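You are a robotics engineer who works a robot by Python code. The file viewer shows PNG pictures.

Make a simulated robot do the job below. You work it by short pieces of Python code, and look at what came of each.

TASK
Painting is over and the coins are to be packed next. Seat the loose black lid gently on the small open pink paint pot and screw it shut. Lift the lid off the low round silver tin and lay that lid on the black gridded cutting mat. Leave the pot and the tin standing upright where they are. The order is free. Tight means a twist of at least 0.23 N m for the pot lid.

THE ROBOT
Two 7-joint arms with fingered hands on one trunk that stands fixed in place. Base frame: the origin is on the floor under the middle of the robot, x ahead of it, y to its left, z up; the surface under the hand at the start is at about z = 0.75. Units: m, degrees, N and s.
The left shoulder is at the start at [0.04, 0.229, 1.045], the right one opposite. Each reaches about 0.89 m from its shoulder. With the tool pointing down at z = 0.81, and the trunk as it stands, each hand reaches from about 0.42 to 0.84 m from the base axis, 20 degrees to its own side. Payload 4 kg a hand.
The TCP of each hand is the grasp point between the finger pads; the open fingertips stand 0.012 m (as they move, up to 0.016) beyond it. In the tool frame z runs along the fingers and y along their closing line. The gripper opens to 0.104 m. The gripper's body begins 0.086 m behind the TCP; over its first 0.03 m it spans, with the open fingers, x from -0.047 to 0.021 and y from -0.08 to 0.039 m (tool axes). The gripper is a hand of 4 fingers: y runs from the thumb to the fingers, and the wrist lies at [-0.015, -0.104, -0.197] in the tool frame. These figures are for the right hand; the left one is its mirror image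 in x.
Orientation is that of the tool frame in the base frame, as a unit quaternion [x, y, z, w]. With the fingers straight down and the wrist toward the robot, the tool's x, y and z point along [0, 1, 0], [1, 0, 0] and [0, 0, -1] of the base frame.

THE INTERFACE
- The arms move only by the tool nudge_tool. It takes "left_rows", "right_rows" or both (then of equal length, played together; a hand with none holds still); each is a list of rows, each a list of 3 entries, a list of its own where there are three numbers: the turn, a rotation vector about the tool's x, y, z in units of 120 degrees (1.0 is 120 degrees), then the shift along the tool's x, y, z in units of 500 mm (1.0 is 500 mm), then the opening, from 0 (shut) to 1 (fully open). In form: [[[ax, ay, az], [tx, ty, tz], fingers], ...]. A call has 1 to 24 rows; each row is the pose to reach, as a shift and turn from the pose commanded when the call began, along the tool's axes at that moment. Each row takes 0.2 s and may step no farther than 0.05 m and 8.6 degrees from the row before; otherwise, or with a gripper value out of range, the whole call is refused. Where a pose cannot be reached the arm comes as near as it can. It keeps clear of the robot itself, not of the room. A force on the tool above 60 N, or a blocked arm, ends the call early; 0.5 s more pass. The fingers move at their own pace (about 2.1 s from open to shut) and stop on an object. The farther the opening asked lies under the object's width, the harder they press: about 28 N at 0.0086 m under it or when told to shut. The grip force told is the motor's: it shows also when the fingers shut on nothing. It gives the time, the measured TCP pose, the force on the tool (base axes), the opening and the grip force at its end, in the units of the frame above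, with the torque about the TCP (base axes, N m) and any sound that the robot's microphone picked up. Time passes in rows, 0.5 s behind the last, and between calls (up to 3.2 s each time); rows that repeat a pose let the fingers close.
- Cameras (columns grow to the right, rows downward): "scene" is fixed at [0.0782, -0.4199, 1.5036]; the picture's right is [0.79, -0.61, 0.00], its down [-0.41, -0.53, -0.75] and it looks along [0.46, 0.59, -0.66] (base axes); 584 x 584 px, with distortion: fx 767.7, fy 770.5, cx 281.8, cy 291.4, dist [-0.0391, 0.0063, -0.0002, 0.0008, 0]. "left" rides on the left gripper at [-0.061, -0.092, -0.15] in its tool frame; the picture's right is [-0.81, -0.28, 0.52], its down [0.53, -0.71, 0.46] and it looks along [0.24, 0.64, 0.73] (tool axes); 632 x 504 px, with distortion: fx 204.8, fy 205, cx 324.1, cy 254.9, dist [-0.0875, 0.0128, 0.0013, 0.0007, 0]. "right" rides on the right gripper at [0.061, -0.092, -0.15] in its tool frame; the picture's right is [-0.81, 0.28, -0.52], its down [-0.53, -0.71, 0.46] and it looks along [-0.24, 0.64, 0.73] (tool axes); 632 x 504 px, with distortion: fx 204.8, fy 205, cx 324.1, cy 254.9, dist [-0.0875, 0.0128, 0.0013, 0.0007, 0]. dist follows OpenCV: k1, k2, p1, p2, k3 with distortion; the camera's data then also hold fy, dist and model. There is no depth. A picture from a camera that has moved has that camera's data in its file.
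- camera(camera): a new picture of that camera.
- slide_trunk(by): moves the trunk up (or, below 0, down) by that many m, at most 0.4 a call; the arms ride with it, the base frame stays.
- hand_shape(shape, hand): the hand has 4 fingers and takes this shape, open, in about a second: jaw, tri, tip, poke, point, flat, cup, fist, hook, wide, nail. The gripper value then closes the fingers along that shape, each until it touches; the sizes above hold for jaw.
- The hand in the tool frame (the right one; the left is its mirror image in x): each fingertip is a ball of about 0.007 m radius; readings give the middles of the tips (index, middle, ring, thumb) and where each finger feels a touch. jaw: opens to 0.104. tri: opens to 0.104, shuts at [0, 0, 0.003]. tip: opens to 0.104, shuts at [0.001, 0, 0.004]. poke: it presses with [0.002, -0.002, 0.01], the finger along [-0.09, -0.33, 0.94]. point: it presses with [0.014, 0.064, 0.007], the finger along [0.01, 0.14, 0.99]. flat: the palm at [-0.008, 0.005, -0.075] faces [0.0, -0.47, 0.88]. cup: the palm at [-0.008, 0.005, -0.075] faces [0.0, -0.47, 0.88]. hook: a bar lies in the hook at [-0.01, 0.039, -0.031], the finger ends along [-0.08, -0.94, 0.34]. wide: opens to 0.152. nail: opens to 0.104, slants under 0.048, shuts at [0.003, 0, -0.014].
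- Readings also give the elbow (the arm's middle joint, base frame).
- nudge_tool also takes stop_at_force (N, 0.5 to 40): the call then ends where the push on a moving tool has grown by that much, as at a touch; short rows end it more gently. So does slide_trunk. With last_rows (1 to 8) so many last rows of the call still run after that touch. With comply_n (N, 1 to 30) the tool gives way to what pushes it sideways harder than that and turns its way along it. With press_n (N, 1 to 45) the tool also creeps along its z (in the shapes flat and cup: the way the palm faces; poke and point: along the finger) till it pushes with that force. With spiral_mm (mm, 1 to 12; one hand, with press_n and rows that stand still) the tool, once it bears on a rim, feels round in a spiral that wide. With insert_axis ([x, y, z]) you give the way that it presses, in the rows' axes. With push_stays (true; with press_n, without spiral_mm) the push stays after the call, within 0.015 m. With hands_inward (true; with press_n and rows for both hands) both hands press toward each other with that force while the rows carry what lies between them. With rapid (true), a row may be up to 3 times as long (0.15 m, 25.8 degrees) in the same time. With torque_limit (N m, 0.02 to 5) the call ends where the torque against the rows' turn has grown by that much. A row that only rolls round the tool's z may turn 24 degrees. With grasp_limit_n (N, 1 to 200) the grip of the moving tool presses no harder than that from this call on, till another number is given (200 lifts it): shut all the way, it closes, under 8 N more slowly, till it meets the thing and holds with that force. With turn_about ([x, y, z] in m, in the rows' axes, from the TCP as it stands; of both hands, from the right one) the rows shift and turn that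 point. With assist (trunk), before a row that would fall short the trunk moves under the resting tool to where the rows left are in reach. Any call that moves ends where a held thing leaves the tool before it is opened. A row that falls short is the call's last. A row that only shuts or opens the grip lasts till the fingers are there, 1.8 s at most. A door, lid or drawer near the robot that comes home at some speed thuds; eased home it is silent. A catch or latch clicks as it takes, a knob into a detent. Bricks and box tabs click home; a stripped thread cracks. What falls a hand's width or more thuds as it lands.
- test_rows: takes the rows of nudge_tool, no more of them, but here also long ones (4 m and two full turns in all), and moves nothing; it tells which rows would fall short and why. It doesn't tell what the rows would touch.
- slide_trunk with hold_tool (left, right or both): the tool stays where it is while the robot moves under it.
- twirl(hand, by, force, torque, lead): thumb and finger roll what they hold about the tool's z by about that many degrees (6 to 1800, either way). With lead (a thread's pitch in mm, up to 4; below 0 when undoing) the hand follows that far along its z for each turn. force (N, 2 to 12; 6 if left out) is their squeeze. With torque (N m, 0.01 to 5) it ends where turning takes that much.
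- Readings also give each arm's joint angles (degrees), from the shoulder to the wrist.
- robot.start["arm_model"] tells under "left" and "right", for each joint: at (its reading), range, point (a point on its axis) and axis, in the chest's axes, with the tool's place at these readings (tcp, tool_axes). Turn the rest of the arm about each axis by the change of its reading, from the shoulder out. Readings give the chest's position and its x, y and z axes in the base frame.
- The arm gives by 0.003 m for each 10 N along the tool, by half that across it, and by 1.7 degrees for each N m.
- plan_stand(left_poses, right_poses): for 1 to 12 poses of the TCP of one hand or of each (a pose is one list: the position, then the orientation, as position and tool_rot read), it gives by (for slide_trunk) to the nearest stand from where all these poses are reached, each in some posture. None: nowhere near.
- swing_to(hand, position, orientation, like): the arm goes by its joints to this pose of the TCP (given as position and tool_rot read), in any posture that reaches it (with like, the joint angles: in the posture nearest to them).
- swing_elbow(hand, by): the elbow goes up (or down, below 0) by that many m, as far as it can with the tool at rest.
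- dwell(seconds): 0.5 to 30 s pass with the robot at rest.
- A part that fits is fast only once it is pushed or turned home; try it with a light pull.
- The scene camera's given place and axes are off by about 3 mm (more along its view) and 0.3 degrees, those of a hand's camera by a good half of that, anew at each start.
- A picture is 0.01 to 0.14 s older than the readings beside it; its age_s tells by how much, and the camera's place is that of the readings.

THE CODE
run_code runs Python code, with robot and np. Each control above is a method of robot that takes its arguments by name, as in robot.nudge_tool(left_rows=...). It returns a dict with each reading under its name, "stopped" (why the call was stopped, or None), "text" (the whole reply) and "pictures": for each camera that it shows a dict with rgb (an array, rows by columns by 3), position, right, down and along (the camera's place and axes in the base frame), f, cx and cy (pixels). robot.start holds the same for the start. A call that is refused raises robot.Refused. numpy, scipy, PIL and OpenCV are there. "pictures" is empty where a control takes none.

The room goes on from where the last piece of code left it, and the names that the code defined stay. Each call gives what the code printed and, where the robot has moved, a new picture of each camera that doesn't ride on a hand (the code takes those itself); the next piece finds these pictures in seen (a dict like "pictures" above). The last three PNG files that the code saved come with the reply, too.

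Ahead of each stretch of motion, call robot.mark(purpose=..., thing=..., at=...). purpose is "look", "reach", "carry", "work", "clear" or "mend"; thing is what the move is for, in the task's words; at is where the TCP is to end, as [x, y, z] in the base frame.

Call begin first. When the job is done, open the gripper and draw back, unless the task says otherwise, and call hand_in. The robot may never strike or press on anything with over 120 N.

Request:
begin()

```text
The code runs in /workdir/runs/start0.
clock: 0.0
left_position: [0.595, 0.2044, 1.0544]
left_tool_rot: [0.707, 0.708, 0.001, 0.0]
left_ft_force: [-0.1, -0.2, 0.0]
left_moment: [0.0, -0.02, -0.02]
left_finger_gap: 0.1036
left_finger_force: 0.0
left_shape: jaw
left_fingertips: [[-0.0057, 0.0578, 0.0025], [0.0106, 0.0594, 0.004], [0.027, 0.0605, 0.0], [-0.0003, -0.0591, 0.0022]]
left_joint angles: [95.9, 41.0, -61.0, 96.9, 67.1, -99.0, 48.0]
left_elbow: [0.3159, 0.4339, 1.0906]
right_position: [0.4882, -0.2768, 0.9868]
right_tool_rot: [0.707, 0.707, -0.001, 0.001]
right_ft_force: [0.7, 0.1, 1.2]
right_moment: [0.03, 0.03, 0.04]
right_finger_gap: 0.1039
right_finger_force: 0.1
right_shape: jaw
right_fingertips: [[0.0061, 0.0581, 0.0027], [-0.011, 0.0589, 0.0041], [-0.0283, 0.0594, 0.0006], [0.0005, -0.0585, 0.0018]]
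right_joint angles: [66.3, 54.0, -30.9, 124.1, 64.8, -109.2, 48.0]
right_elbow: [0.2442, -0.4988, 0.984]
trunk travel left (down, up): [-0.25, 0.257]
chest position: [0.0149, 0.0001, 1.0444]
chest axes: [[0.9999, -0.0002, -0.0136], [0.0002, 1.0, 0.0], [0.0136, 0.0, 0.9999]]
at 0 s; pictures: scene
```

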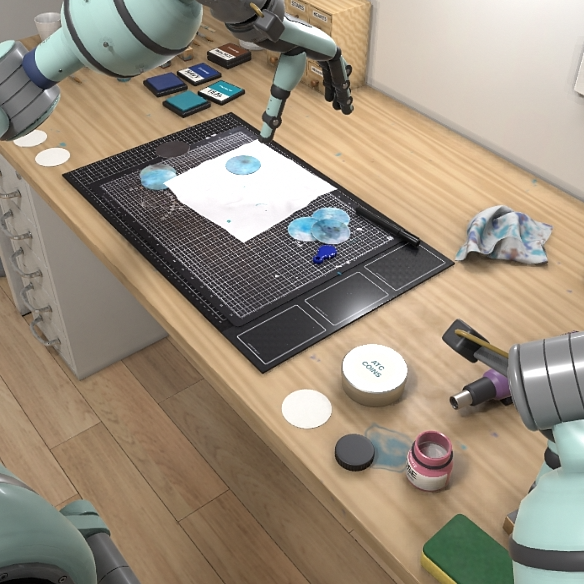

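```python
import numpy as np, cv2
from PIL import Image
print(robot.start.keys())
print(robot.start['text'] if 'text' in robot.start else '')
print(robot.start['arm_model'])
P={}
for c in ['scene','left','right']:
    r=robot.camera(camera=c)
    p=r['pictures'][c]
    P[c]=p
    print(c,{k:v for k,v in p.items() if k!='rgb'})
    im=Image.fromarray(p['rgb'])
    if c=='scene':
        im=im.crop((270,310,530,540)).resize((1040,920),Image.LANCZOS)
    else:
        im=im.resize((1264,1008),Image.LANCZOS)
    im.save(f'{c}.png')
```

```text
dict_keys(['stopped', 'text', 'clock', 'left_position', 'left_tool_rot', 'left_ft_force', 'left_moment', 'left_finger_gap', 'left_finger_force', 'left_shape', 'left_fingertips', 'left_joint angles', 'left_elbow', 'right_position', 'right_tool_rot', 'right_ft_force', 'right_moment', 'right_finger_gap', 'right_finger_force', 'right_shape', 'right_fingertips', 'right_joint angles', 'right_elbow', 'trunk travel left (down, up)', 'chest position', 'chest axes', 'pictures', 'arm_model'])
clock: 0.0
left_position: [0.595, 0.2044, 1.0544]
left_tool_rot: [0.707, 0.708, 0.001, 0.0]
left_ft_force: [-0.1, -0.2, 0.0]
left_moment: [0.0, -0.02, -0.02]
left_finger_gap: 0.1036
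left_finger_force: 0.0
left_shape: jaw
left_fingertips: [[-0.0057, 0.0578, 0.0025], [0.0106, 0.0594, 0.004], [0.027, 0.0605, 0.0], [-0.0003, -0.0591, 0.0022]]
left_joint angles: [95.9, 41.0, -61.0, 96.9, 67.1, -99.0, 48.0]
left_elbow: [0.3159, 0.4339, 1.0906]
right_position: [0.4882, -0.2768, 0.9868]
right_tool_rot: [0.707, 0.707, -0.001, 0.001]
right_ft_force: [0.7, 0.1, 1.2]
right_moment: [0.03, 0.03, 0.04]
right_finger_gap: 0.1039
right_finger_force: 0.1
right_shape: jaw
right_fingertips: [[0.0061, 0.0581, 0.0027], [-0.011, 0.0589, 0.0041], [-0.0283, 0.0594, 0.0006], [0.0005, -0.0585, 0.0018]]
right_joint angles: [66.3, 54.0, -30.9, 124.1, 64.8, -109.2, 48.0]
right_elbow: [0.2442, -0.4988, 0.984]
trunk travel left (down, up): [-0.25, 0.257]
chest position: [0.0149, 0.0001, 1.0444]
chest axes: [[0.9999, -0.0002, -0.0136], [0.0002, 1.0, 0.0], [0.0136, 0.0, 0.9999]]
{'left': {'at': [95.9, 40.99, -61.04, 96.89, 67.14, -99.04, 48.03], 'range': [[-66.0, 170.0], [-23.0, 147.0], [-147.0, 147.0], [2.0, 144.0], [-164.0, 164.0], [-115.0, 115.0], [-172.0, 172.0]], 'point': [[0.0258, 0.1579, 0.0007], [0.0258, 0.2289, 0.0007], [0.1033, 0.2967, 0.0098], [0.2997, 0.4348, 0.0476], [0.3666, 0.378, 0.1061], [0.4567, 0.2205, 0.2205], [0.491, 0.2206, 0.1774]], 'axis': [[0.0, -1.0, 0.0], [-0.1163, 0.0, 0.9932], [-0.7497, -0.6559, -0.0878], [0.4172, -0.3655, -0.8321], [-0.4201, 0.7344, -0.5332], [-0.5806, -0.669, -0.464], [-0.6228, -0.0022, 0.7824]], 'slides': [False, False, False, False, False, False, False], 'tcp': [0.5664, 0.206, 0.026], 'tool_axes': [[-0.0016, 1.0, 0.0015], [0.9996, 0.0016, 0.0266], [0.0265, 0.0015, -0.9996]]}, 'right': {'at': [66.34, 54.04, -30.95, 124.14, 64.79, -109.16, 48.03], 'range': [[-66.0, 170.0], [-23.0, 147.0], [-147.0, 147.0], [2.0, 144.0], [-164.0, 164.0],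 [-115.0, 115.0], [-172.0, 172.0]], 'point': [[0.0258, -0.1579, 0.0007], [0.0258, -0.2289, 0.0007], [0.0817, -0.3126, -0.0229], [0.234, -0.4986, -0.0588], [0.2891, -0.4427, 0.0116], [0.3512, -0.2916, 0.1506], [0.3855, -0.2918, 0.1076]], 'axis': [[0.0, -1.0, 0.0], [-0.3888, 0.0, -0.9213], [0.541, -0.8095, -0.2283], [-0.4397, -0.5036, 0.7437], [0.2897, 0.7043, 0.6481], [0.5819, -0.6673, 0.4649], [0.6227, -0.0022, -0.7825]], 'slides': [False, False, False, False, False, False, False], 'tcp': [0.4608, -0.2772, -0.0438], 'tool_axes': [[-0.0001, 1.0, -0.0029], [0.9997, 0.0002, 0.0264], [0.0264, -0.0029, -0.9996]]}}
scene {'position': array([ 0.0782, -0.4199,  1.5036]), 'right': array([ 0.792 , -0.6106,  0.    ]), 'down': array([-0.4055, -0.526 , -0.7476]), 'along': array([ 0.4565,  0.5921, -0.6641]), 'f': 767.7, 'cx': 281.8, 'cy': 291.4, 'fy': 770.5, 'dist': array([-0.0391,  0.0063, -0.0002,  0.0008,  0.    ]), 'model': 'radial', 'age_s': 0.067}
left {'position': array([0.5037, 0.1434, 1.2058]), 'right': array([-0.2751, -0.8097, -0.5185]), 'down': array([-0.714 ,  0.5331, -0.4538]), 'along': array([ 0.6438,  0.2453, -0.7247]), 'f': 204.8, 'cx': 324.1, 'cy': 254.9, 'fy': 205.0, 'dist': array([-0.0875,  0.0128,  0.0013,  0.0007,  0.    ]), 'model': 'radial', 'age_s': 0.052}
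right {'position': array([ 0.3967, -0.2165,  1.1377]), 'right': array([ 0.2742, -0.8086,  0.5206]), 'down': array([-0.7141, -0.5338, -0.4529]), 'along': array([ 0.6441, -0.2475, -0.7237]), 'f': 204.8, 'cx': 324.1, 'cy': 254.9, 'fy': 205.0, 'dist': array([-0.0875,  0.0128,  0.0013,  0.0007,  0.    ]), 'model': 'radial', 'age_s': 0.054}
at 0 s; pictures: scene.png, left.png, right.png
```

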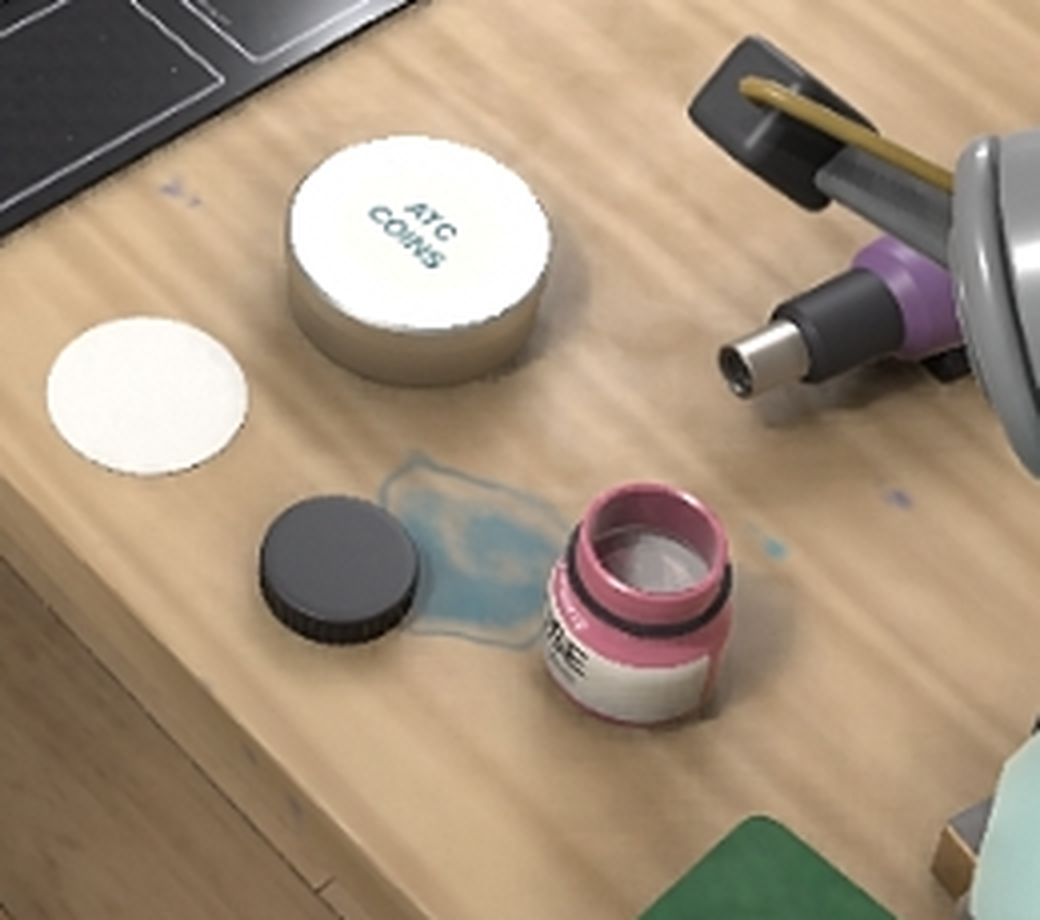

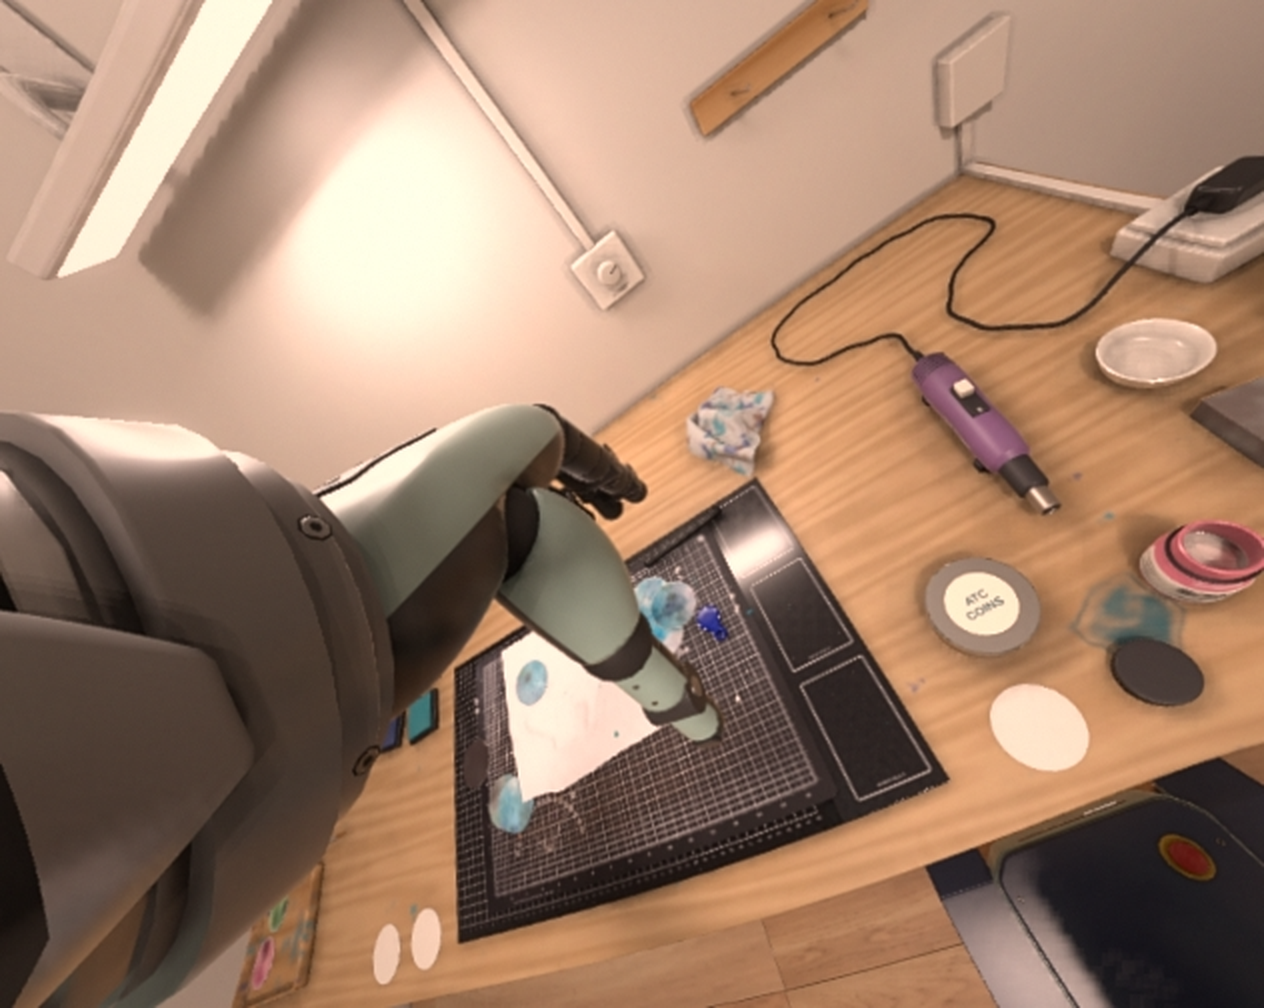

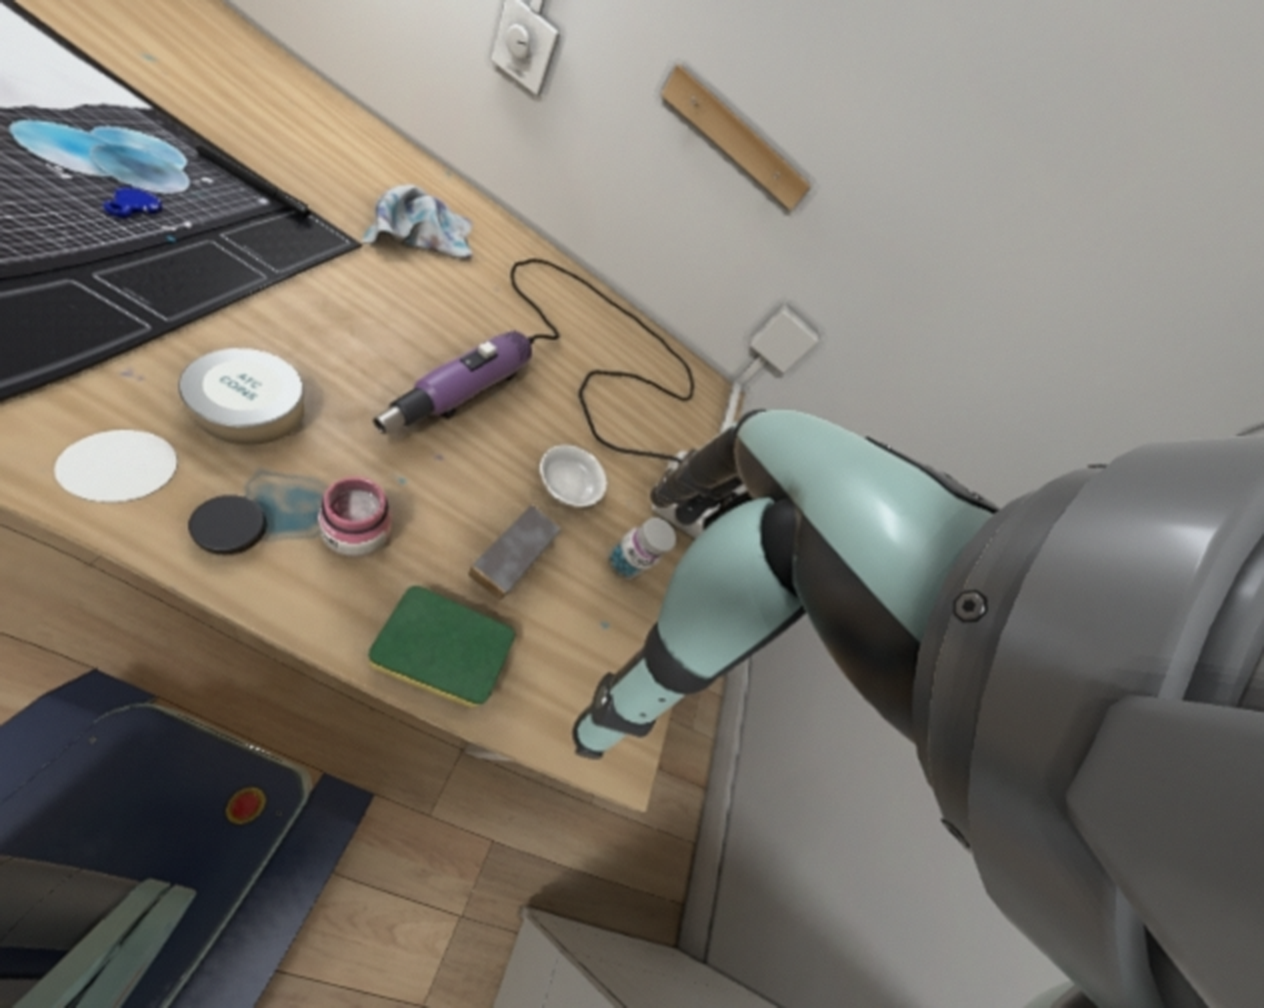

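```python
from scipy.spatial.transform import Rotation as Rot
from scipy.optimize import least_squares
def Kof(p): return np.array([[p['f'],0,p['cx']],[0,p['fy'],p['cy']],[0,0,1.]])
def Rof(p):
    M=np.array([p['right'],p['down'],p['along']],float)
    U,_,Vt=np.linalg.svd(M); return U@Vt
def proj(p,X):
    X=np.atleast_2d(np.array(X,float))
    c=(X-p['position'])@Rof(p).T
    uv,_=cv2.projectPoints(c,np.zeros(3),np.zeros(3),Kof(p),np.array(p['dist'],float))
    return uv.reshape(-1,2)
def ray(p,uv):
    uv=np.array(uv,float).reshape(-1,1,2)
    n=cv2.undistortPointsIter(uv,Kof(p),np.array(p['dist'],float),None,None,(cv2.TERM_CRITERIA_COUNT|cv2.TERM_CRITERIA_EPS,100,1e-9)).reshape(-1,2)
    d=np.c_[n,np.ones(len(n))]@Rof(p)
    return d/np.linalg.norm(d,axis=1,keepdims=True)
def onz(p,uv,z):
    d=ray(p,uv); t=(z-p['position'][2])/d[:,2]
    return p['position']+d*t[:,None]
def tri(obs):
    A=np.zeros((3,3));b=np.zeros(3)
    for p,uv in obs:
        d=ray(p,uv)[0];M=np.eye(3)-np.outer(d,d);A+=M;b+=M@p['position']
    X=np.linalg.solve(A,b)
    return X,[np.round(proj(p,X)[0]-uv,2) for p,uv in obs]
def crop(p,box,s,name,grid=10,pts=None):
    x0,y0,x1,y1=box
    im=np.array(Image.fromarray(p['rgb']).crop(box).resize(((x1-x0)*s,(y1-y0)*s),Image.BICUBIC)).copy()
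    if grid:
        for x in range((x0//grid+1)*grid,x1,grid):
            X=int((x-x0+.5)*s); cv2.line(im,(X,0),(X,8),(255,0,0),1); cv2.putText(im,str(x),(X-12,20),0,.35,(255,0,0),1)
        for y in range((y0//grid+1)*grid,y1,grid):
            Y=int((y-y0+.5)*s); cv2.line(im,(0,Y),(8,Y),(255,0,0),1); cv2.putText(im,str(y),(10,Y+4),0,.35,(255,0,0),1)
    if pts is not None:
        for uv,col in pts:
            for u,v in uv:
                cv2.circle(im,(int(round((u-x0+.5)*s)),int(round((v-y0+.5)*s))),1,col,-1)
    if name: Image.fromarray(im).save(name)
    return im
S,L,R=P['scene'],P['left'],P['right']
def h(u,v): return ((u+.5)/2-.5,(v+.5)/2-.5)
def s4(u,v): return (270+(u+.5)/4-.5,310+(v+.5)/4-.5)
print('disc',tri([(S,s4(148,395)),(L,h(1039,727)),(R,h(116,465))]))
print('tin',tri([(S,s4(419,234)),(L,h(982,605)),(R,h(241,386))]))
print('lid',tri([(S,s4(339,558)),(L,h(1157,671)),(R,h(227,523))]))
print('pot',tri([(S,s4(653,540)),(L,h(1220,548)),(R,h(355,502))]))
print('matcorner',tri([(S,(454,264)),(L,h(756,479)),(R,h(361,244))]))
print('matcorner2',tri([(S,(263,373)),(L,h(948,779))]))
crop(S,(325,335,465,500),7,'a.png');crop(L,(455,250,632,392),6,'b.png');crop(R,(75,160,215,290),7,'c.png');
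```

```text
disc (array([0.48381947, 0.05639733, 0.7544532 ]), [array([-0.63, -1.21]), array([0.52, 1.03]), array([2.42, 0.36])])
tin (array([0.57834291, 0.03681409, 0.78269772]), [array([-0.56, -1.16]), array([0.36, 0.85]), array([1.61, 0.41])])
lid (array([ 0.48476773, -0.03337925,  0.76340967]), [array([ 0.17, -0.51]), array([0.5 , 1.15]), array([ 1.12, -0.15])])
pot (array([ 0.53349578, -0.10573182,  0.80747122]), [array([-0.14, -0.15]), array([0.51, 0.92]), array([ 0.93, -0.42])])
matcorner (array([0.84252976, 0.13847026, 0.756263  ]), [array([ 0.17, -1.97]), array([0.29, 0.45]), array([0.39, 0.87])])
matcorner2 (array([0.47776266, 0.13810716, 0.75075005]), [array([0.42, 0.01]), array([-0.02,  0.36])])
at 0 s; pictures: a.png, b.png, c.png
```

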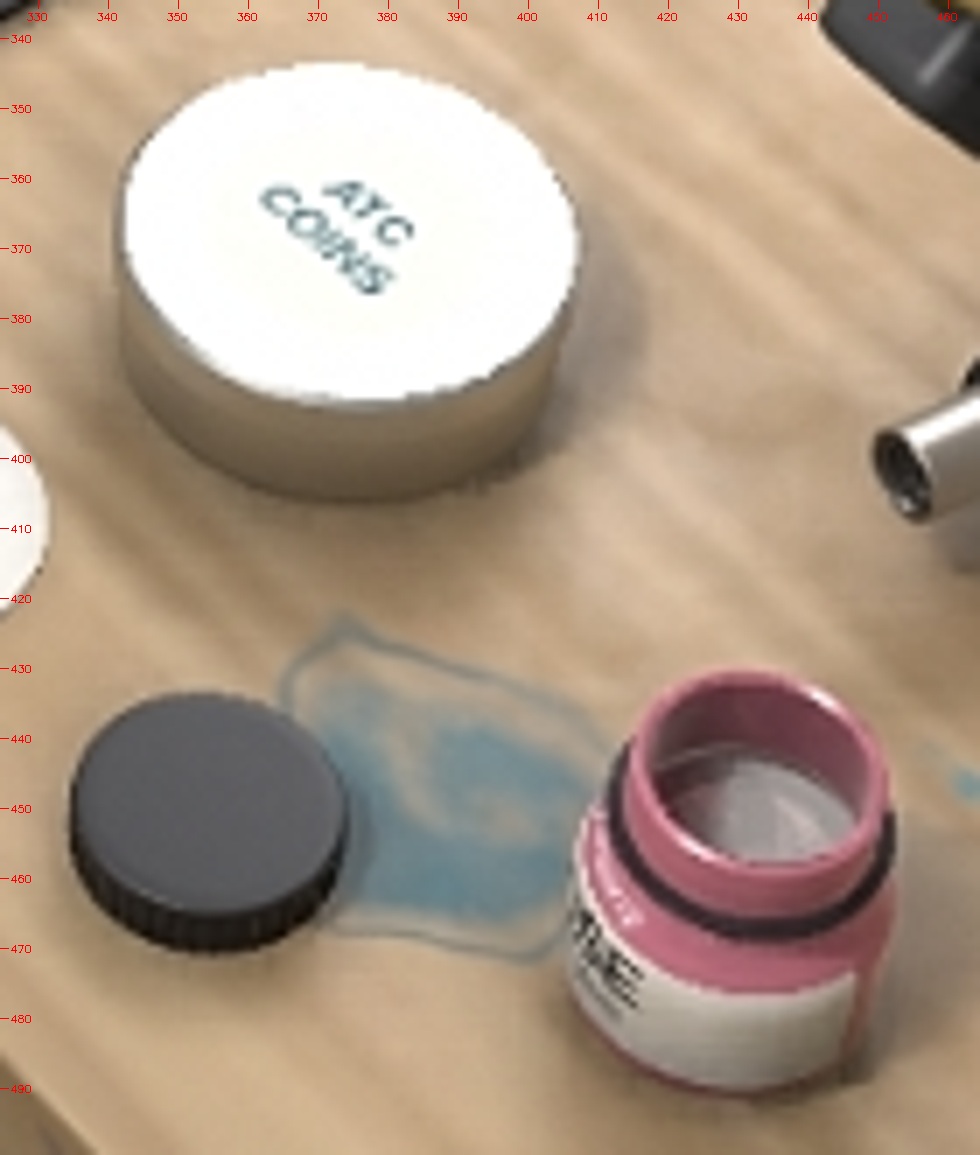

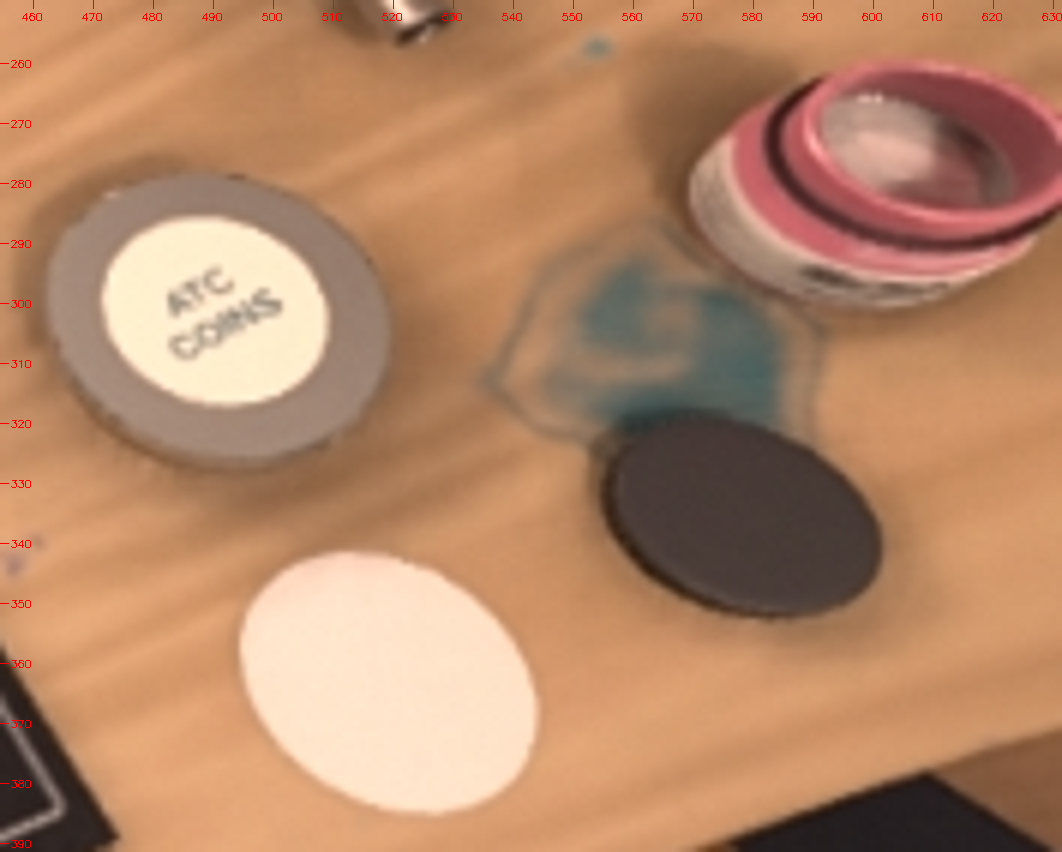

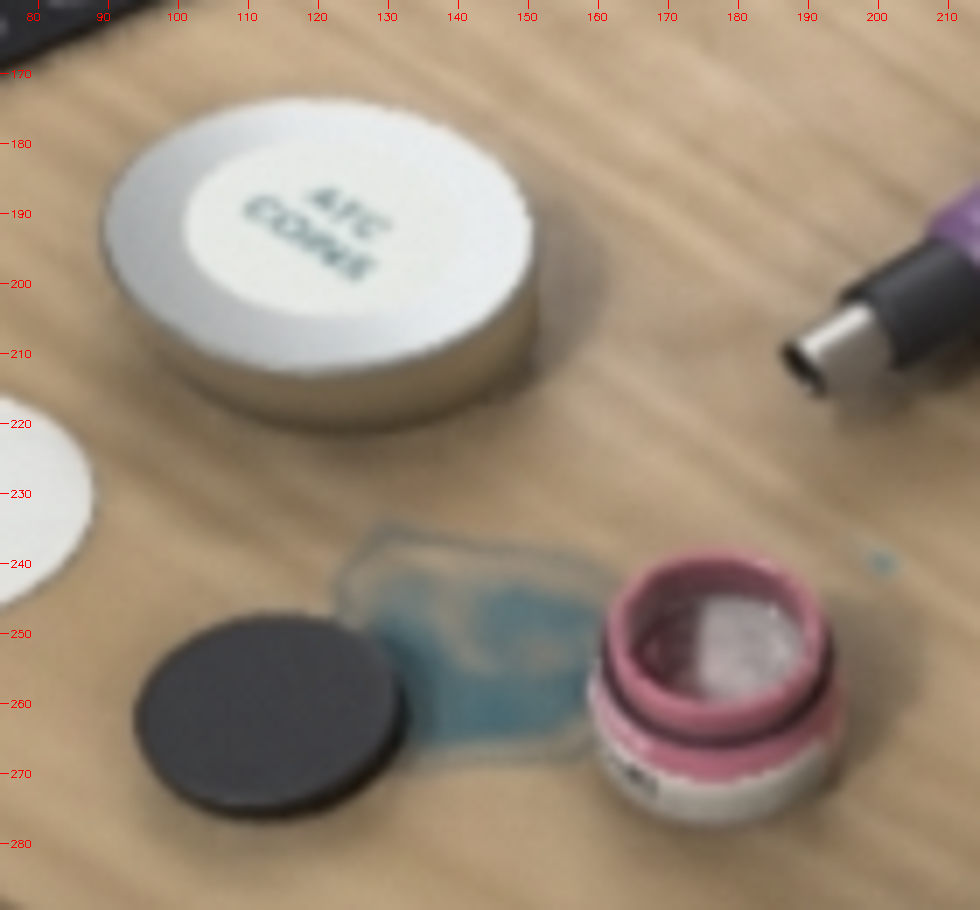

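```python
from scipy.ndimage import map_coordinates, gaussian_filter
def circ(c,r,n=72,a0=0,a1=360):
    a=np.radians(np.linspace(a0,a1,n,endpoint=False))
    return np.c_[c[0]+r*np.cos(a),c[1]+r*np.sin(a),np.full(n,c[2])]
def cp(box0,s,pts): return np.array([(box0[0]+(u+.5)/s-.5,box0[1]+(v+.5)/s-.5) for u,v in pts])
def refine(p,c,r,w=2.0,n=60,a0=0,a1=360,minstr=6):
    X=circ(c,r,n,a0,a1); X2=circ(c,r+.001,n,a0,a1)
    uv=proj(p,X); 
    a=np.radians(np.linspace(a0,a1,n,endpoint=False))
    T=proj(p,X+1e-4*np.c_[-np.sin(a),np.cos(a),0*a])-uv; T/=np.linalg.norm(T,axis=1,keepdims=True)
    N=np.c_[T[:,1],-T[:,0]]
    im=p['rgb'].astype(float); out=[]
    t=np.arange(-w-.5,w+.51,.1)
    for q,nn,tt in zip(uv,N,T):
        prof=0
        for k in (-.7,0,.7):
            pts=q+t[:,None]*nn+k*tt
            prof=prof+np.stack([map_coordinates(im[...,ch],[pts[:,1],pts[:,0]],order=1,mode='nearest') for ch in range(3)],1)/3
        g=np.linalg.norm(prof[10:]-prof[:-10],axis=1); i=g.argmax()
        if 0<i<len(g)-1 and g[i]>minstr and 1<q[0]<im.shape[1]-2 and 1<q[1]<im.shape[0]-2: out.append(q+t[i+5]*nn)
    return np.array(out)
def cres(p,uv,c,r):
    X=onz(p,uv,c[2]); d=X[:,:2]-c[:2]; d/=np.linalg.norm(d,axis=1,keepdims=True)
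    Y=np.c_[c[:2]+r*d,np.full(len(d),c[2])]
    q=proj(p,Y); T=proj(p,Y+1e-4*np.c_[-d[:,1],d[:,0],np.zeros(len(d))])-q; T/=np.linalg.norm(T,axis=1,keepdims=True)
    e=uv-q
    return e[:,0]*T[:,1]-e[:,1]*T[:,0]
A=lambda pts:cp((325,335),7,pts);B=lambda pts:cp((455,250),6,pts);C=lambda pts:cp((75,160),7,pts)
obs={
'tin_top':{'S':A([(122,220),(160,130),(240,78),(330,62),(440,82),(535,150),(579,245),(550,325),(470,380),(370,402),(260,385),(165,320)]),
           'L':B([(48,280),(90,205),(180,173),(290,195),(365,255),(390,330),(350,420),(240,463),(130,430),(65,350)]),
           'R':C([(103,230),(140,160),(230,110),(320,98),(430,118),(510,175),(534,235),(500,305),(410,358),(310,373),(200,352),(125,290)])},
'tin_bot':{'S':A([(135,385),(190,450),(270,488),(360,500),(440,490),(520,445)]),'R':C([(180,380),(250,415),(330,429),(420,415),(500,370)])},
'lid_top':{'S':A([(72,800),(100,735),(150,700),(205,692),(270,705),(325,745),(347,805),(325,865),(270,903),(205,912),(140,893),(92,855)]),
           'L':B([(614,490),(640,435),(700,409),(780,425),(850,470),(882,540),(850,598),(780,613),(700,596),(635,548)]),
           'R':C([(135,715),(160,660),(220,620),(280,612),(350,630),(393,690),(370,757),(310,797),(250,806),(180,790),(145,755)])},
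'lid_bot':{'S':A([(78,865),(120,922),(170,948),(215,954),(275,940),(325,900)]),'R':C([(210,815),(260,821),(320,810),(380,770)])},
'pot_top':{'S':A([(631,765),(655,710),(700,677),(750,668),(810,682),(865,725),(887,780),(870,835),(820,868),(770,875),(700,858),(650,820)]),
           'L':B([(803,122),(830,80),(900,60),(970,68),(1030,100),(1030,213),(965,222),(890,205),(825,165)]),
           'R':C([(612,630),(640,578),(690,553),(730,550),(785,570),(823,630),(805,680),(760,710),(715,715),(660,700),(622,665)])},
'pot_bot':{'S':A([(580,1010),(630,1065),(690,1092),(740,1098),(800,1088),(850,1055)])},
}
cams={'S':S,'L':L,'R':R}
disc0=np.array([.4838,.0564,.753])
obs['disc']={k:refine(p,disc0,.032,w=3.5) for k,p in cams.items()}
pts_obs=[{'S':(454,264),'L':h(756,479),'R':h(361,244)},{'S':(263,373),'L':h(948,779)},
 {'S':A([(967,780)])[0],'L':B([(597,47)])[0],'R':C([(882,563)])[0]},
 {'S':A([(343,625)])[0],'L':B([(487,380)])[0],'R':C([(388,532)])[0]},
 {'S':(228.5,221),'L':h(616,734)},{'S':(63,175),'L':h(459,941)},{'S':(52.5,157),'L':h(426,938)},{'S':s4(899,497),'L':h(1077,476),'R':h(439,457)}]
def adj(p,x):
    q=dict(p); Rm=Rot.from_rotvec(x[3:6]).as_matrix()
    q['position']=p['position']+x[:3]
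    for k in('right','down','along'): q[k]=Rm@p[k]
    return q
def unpack(x):
    cs={k:adj(cams[k],x[6*i:6*i+6]) for i,k in enumerate('SLR')}
    y=x[18:]; zt=y[0]
    g={'tin_top':(np.array([y[1],y[2],y[3]]),y[4]),'tin_bot':(np.array([y[1],y[2],zt]),y[5]),
       'lid_top':(np.array([y[6],y[7],y[8]]),y[9]),'lid_bot':(np.array([y[6],y[7],zt]),y[10]),
       'pot_top':(np.array([y[11],y[12],y[13]]),y[14]),'pot_bot':(np.array([y[11],y[12],zt]),y[15]),
       'disc':(np.array([y[16],y[17],zt+.001]),y[18])}
    return cs,g,zt,y[19:].reshape(-1,2)
def f(x):
    cs,g,zt,pp=unpack(x); r=[]
    for k in obs:
        for c,uv in obs[k].items(): r.append(cres(cs[c],uv,*g[k])/.4*(0.45 if k=='disc' else 1))
    for j,(o,q) in enumerate(zip(pts_obs,pp)):
        for c,uv in o.items(): r.append((proj(cs[c],[q[0],q[1],zt+(.002 if j in(0,1,4,5) else 0)])[0]-uv)/.6)
    for i,(sp,sr) in enumerate([(.003,.3),(.0017,.17),(.0017,.17)]):
        r.append(x[6*i:6*i+3]/sp); r.append(x[6*i+3:6*i+6]/np.radians(sr))
    y=x[18:]; r.append([(y[4]-y[5]-.0007)/.001,(y[10]-y[9]-.0005)/.0005])
    return np.concatenate(r)
p0=[onz(S,o['S'],.752)[0,:2] for o in pts_obs]
x0=np.r_[np.zeros(18),.752,.578,.037,.782,.04,.04,.485,-.033,.765,.023,.023,.533,-.106,.807,.02,.026,.484,.056,.032,np.ravel(p0)]
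sol=least_squares(f,x0,loss='soft_l1',x_scale=.001)
cs,g,zt,pp=unpack(sol.x)
np.set_printoptions(precision=4,suppress=True)
print(sol.cost,len(sol.fun),zt);print(sol.x[:18].reshape(3,6))
for k in g: print(k,g[k])
print(pp)
for c,box,s,n in(('S',(325,335,465,500),7,'a.png'),('L',(455,250,632,392),6,'b.png'),('R',(75,160,215,290),7,'c.png')):
    crop(cs[c],box,s,n,pts=[(proj(cs[c],circ(*g[k])),(0,255,0)) for k in g])
```

```text
57.56712082126367 366 0.7520058890059899
[[-0.0001 -0.0005  0.0006  0.0042  0.0017 -0.002 ]
 [-0.0009  0.0001 -0.0007  0.0064  0.0023 -0.0001]
 [ 0.001   0.0001  0.0005  0.0004  0.0034 -0.0003]]
tin_top (array([0.5803, 0.0396, 0.7815]), np.float64(0.04174605343597496))
tin_bot (array([0.5803, 0.0396, 0.752 ]), np.float64(0.03983647452423871))
lid_top (array([ 0.485 , -0.0307,  0.7629]), np.float64(0.02315340339097114))
lid_bot (array([ 0.485 , -0.0307,  0.752 ]), np.float64(0.023024608509556795))
pot_top (array([ 0.5339, -0.104 ,  0.807 ]), np.float64(0.020260024999295828))
pot_bot (array([ 0.5339, -0.104 ,  0.752 ]), np.float64(0.024573967124734787))
disc (array([0.4849, 0.0594, 0.753 ]), np.float64(0.031593177393020005))
[[ 0.8433  0.1405]
 [ 0.4766  0.1402]
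 [ 0.5968 -0.1027]
 [ 0.5349 -0.0118]
 [ 0.6318  0.443 ]
 [ 0.4781  0.7417]
 [ 0.4903  0.813 ]
 [ 0.641  -0.1139]]
at 0 s; pictures: a.png, b.png, c.png
```

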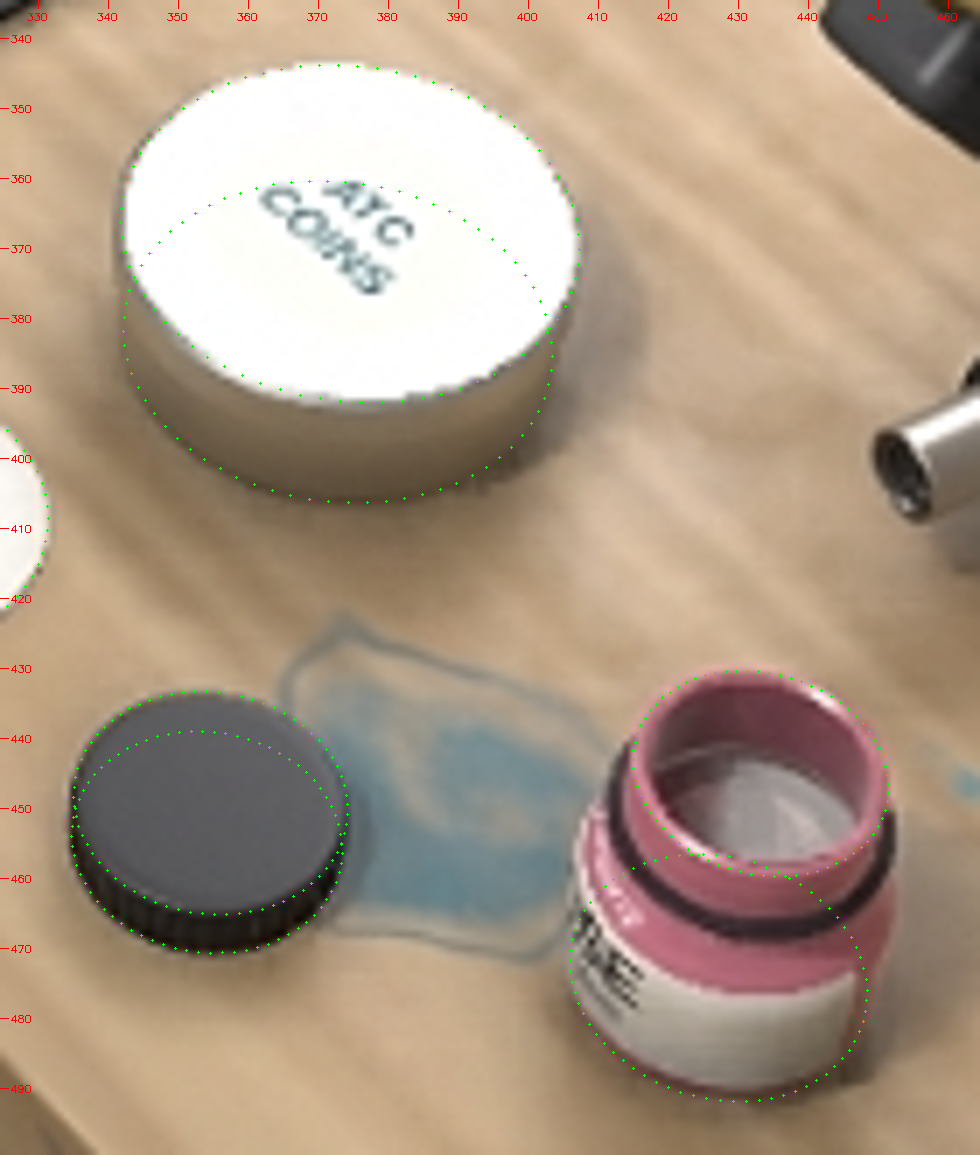

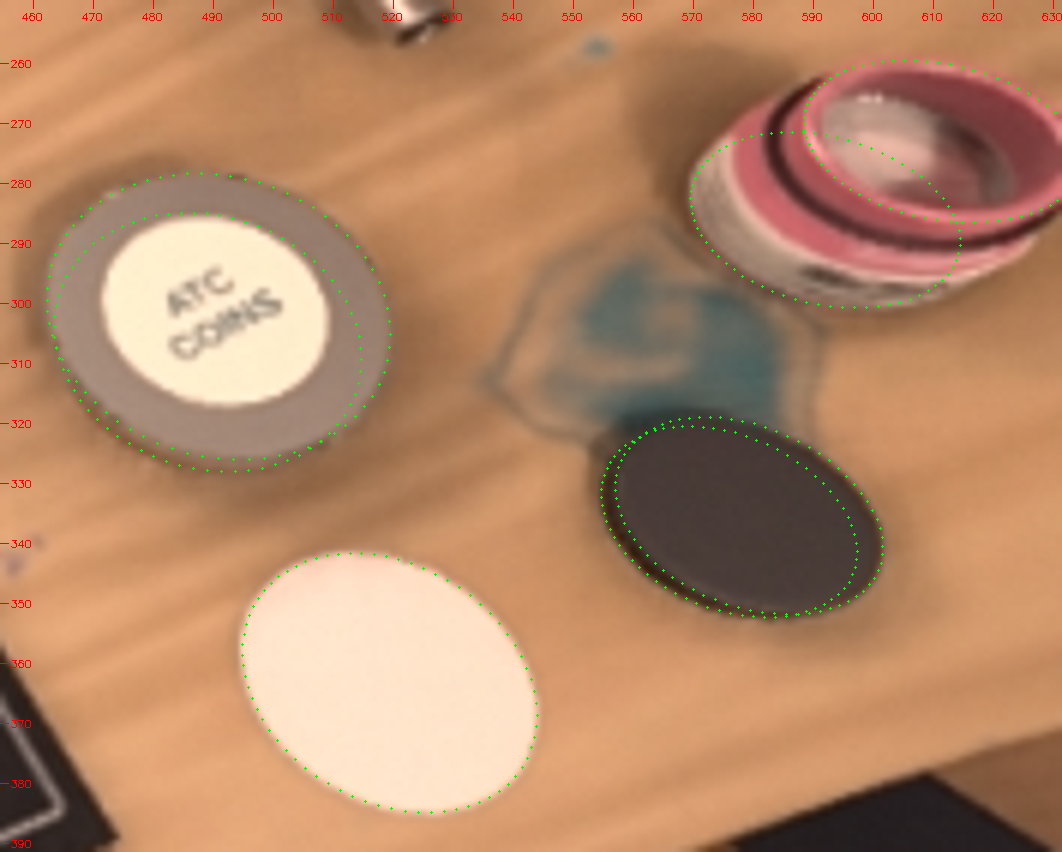

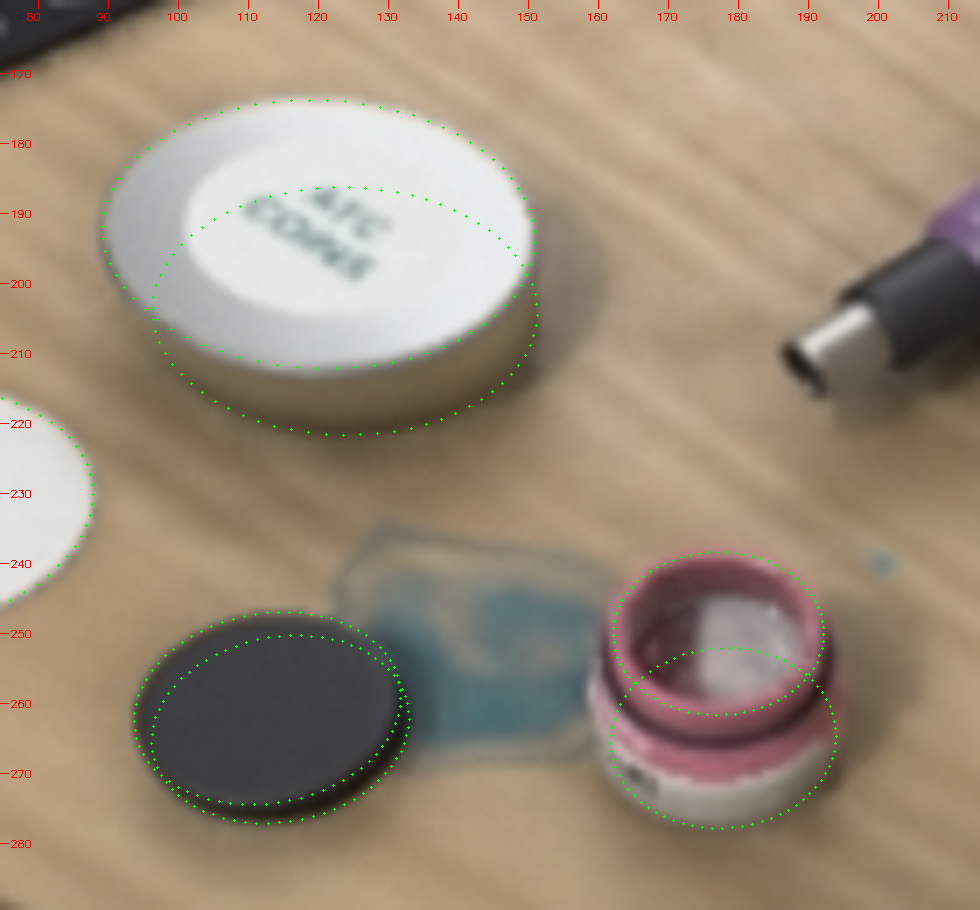

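```python
Sc,Lc,Rc=cs['S'],cs['L'],cs['R']
print('sponge',onz(Rc,[h(411,587),h(516,630),h(484,703),h(369,655)],.778)); print(tri([(Sc,(459,514)),(Rc,h(413,587))]),tri([(Sc,(423,548)),(Rc,h(370,653))]))
print('block',tri([(Lc,h(1200,399)),(Rc,h(531,507))]),onz(Rc,[h(531,507),h(560,528),h(503,590),h(473,567)],.775))
print('gun nozzle',tri([(Sc,s4(737,372)),(Lc,h(1050,510)),(Rc,h(380,425))]))
print('gun end',tri([(Lc,h(925,360)),(Rc,h(528,340))]))
print('dish',tri([(Lc,h(1156,350)),(Rc,h(573,474))]))
print('edge',onz(Sc,[(200,340),(400,565),(100,222)],.752))
# top-down view from scene + left
def ortho(p,z=.753,x=(.40,.95),y=(-.35,.80),res=.001):
    xs=np.arange(x[1],x[0],-res);ys=np.arange(y[1],y[0],-res)
    Y,X=np.meshgrid(ys,xs)
    uv=proj(p,np.c_[X.ravel(),Y.ravel(),np.full(X.size,z)]).reshape(X.shape+(2,)).astype(np.float32)
    im=cv2.remap(p['rgb'],uv[...,0],uv[...,1],cv2.INTER_CUBIC)
    for xx in np.arange(np.ceil(x[0]*10)/10,x[1],.1):
        v=int((x[1]-xx)/res);cv2.line(im,(0,v),(im.shape[1],v),(255,0,0),1);cv2.putText(im,f'{xx:.1f}',(2,v-2),0,.4,(255,0,0))
    for yy in np.arange(np.ceil(y[0]*10)/10,y[1],.1):
        u=int((y[1]-yy)/res);cv2.line(im,(u,0),(u,im.shape[0]),(255,0,0),1);cv2.putText(im,f'{yy:.1f}',(u+2,12),0,.4,(255,0,0))
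    return im
Image.fromarray(np.vstack([ortho(Sc),ortho(Rc)])).save('a.png')
AM=robot.start['arm_model']
chestP=np.array(robot.start['chest position']);chestA=np.array(robot.start['chest axes']).T
def fk(hand,q,full=False):
    m=AM[hand];Rm=np.eye(3);t=np.zeros(3);pts=[]
    for i in range(7):
        a=np.array(m['axis'][i]);a=a/np.linalg.norm(a);p=np.array(m['point'][i])
        pts.append(chestP+chestA@(Rm@p+t))
        Ri=Rot.from_rotvec(a*np.radians(q[i]-m['at'][i])).as_matrix()
        t=Rm@(p-Ri@p)+t;Rm=Rm@Ri
    pos=chestP+chestA@(Rm@np.array(m['tcp'])+t);Rt=chestA@Rm@np.array(m['tool_axes']).T
    return (pos,Rt,np.array(pts)) if full else (pos,Rt)
for hd in('left','right'): print(fk(hd,robot.start[hd+'_joint angles'],True))
```

```text
sponge [[ 0.5059 -0.1731  0.778 ]
 [ 0.5159 -0.2651  0.778 ]
 [ 0.4533 -0.2691  0.778 ]
 [ 0.4479 -0.1774  0.778 ]]
(array([ 0.5047, -0.1749,  0.7838]), [array([0.24, 0.04]), array([-0.17,  0.02])]) (array([ 0.4496, -0.1767,  0.7759]), [array([0.21, 0.07]), array([-0.17,  0.01])])
block (array([ 0.6375, -0.2206,  0.7721]), [array([0.26, 0.81]), array([ 0.57, -0.45])]) [[ 0.6339 -0.2201  0.775 ]
 [ 0.6306 -0.2565  0.775 ]
 [ 0.543  -0.2384  0.775 ]
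 [ 0.5479 -0.2053  0.775 ]]
gun nozzle (array([ 0.6203, -0.061 ,  0.7768]), [array([-0.15, -0.22]), array([-0.14, -0.37]), array([-0.19,  0.35])])
gun end (array([ 0.8362, -0.1011,  0.7839]), [array([-0.22, -1.19]), array([-0.89,  0.66])])
dish (array([ 0.6953, -0.239 ,  0.7813]), [array([-0.06, -0.33]), array([-0.23,  0.17])])
edge [[ 0.4455  0.2438  0.752 ]
 [ 0.4283 -0.1675  0.752 ]
 [ 0.4651  0.5758  0.752 ]]
(array([0.5818, 0.206 , 1.0631]), array([[-0.001 ,  0.9998,  0.0144],
       [ 1.    ,  0.001 ,  0.0012],
       [ 0.0013,  0.0145, -0.9998]]), array([[0.0407, 0.158 , 1.0447],
       [0.0408, 0.229 , 1.0447],
       [0.1184, 0.2968, 1.0528],
       [0.3153, 0.4349, 1.0879],
       [0.3829, 0.3781, 1.1456],
       [0.4745, 0.2206, 1.2589],
       [0.5082, 0.2207, 1.2154]]))
(array([ 0.475 , -0.2772,  0.9942]), array([[-0.0001,  1.    ,  0.0119],
       [ 1.    ,  0.0001, -0.0025],
       [-0.0025,  0.0119, -0.9999]]), array([[ 0.0407, -0.1578,  1.0447],
       [ 0.0407, -0.2288,  1.0447],
       [ 0.0963, -0.3125,  1.0203],
       [ 0.2481, -0.4984,  0.9822],
       [ 0.3042, -0.4426,  1.0519],
       [ 0.3683, -0.2917,  1.1902],
       [ 0.4019, -0.2918,  1.1467]]))
at 0 s; pictures: a.png
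```

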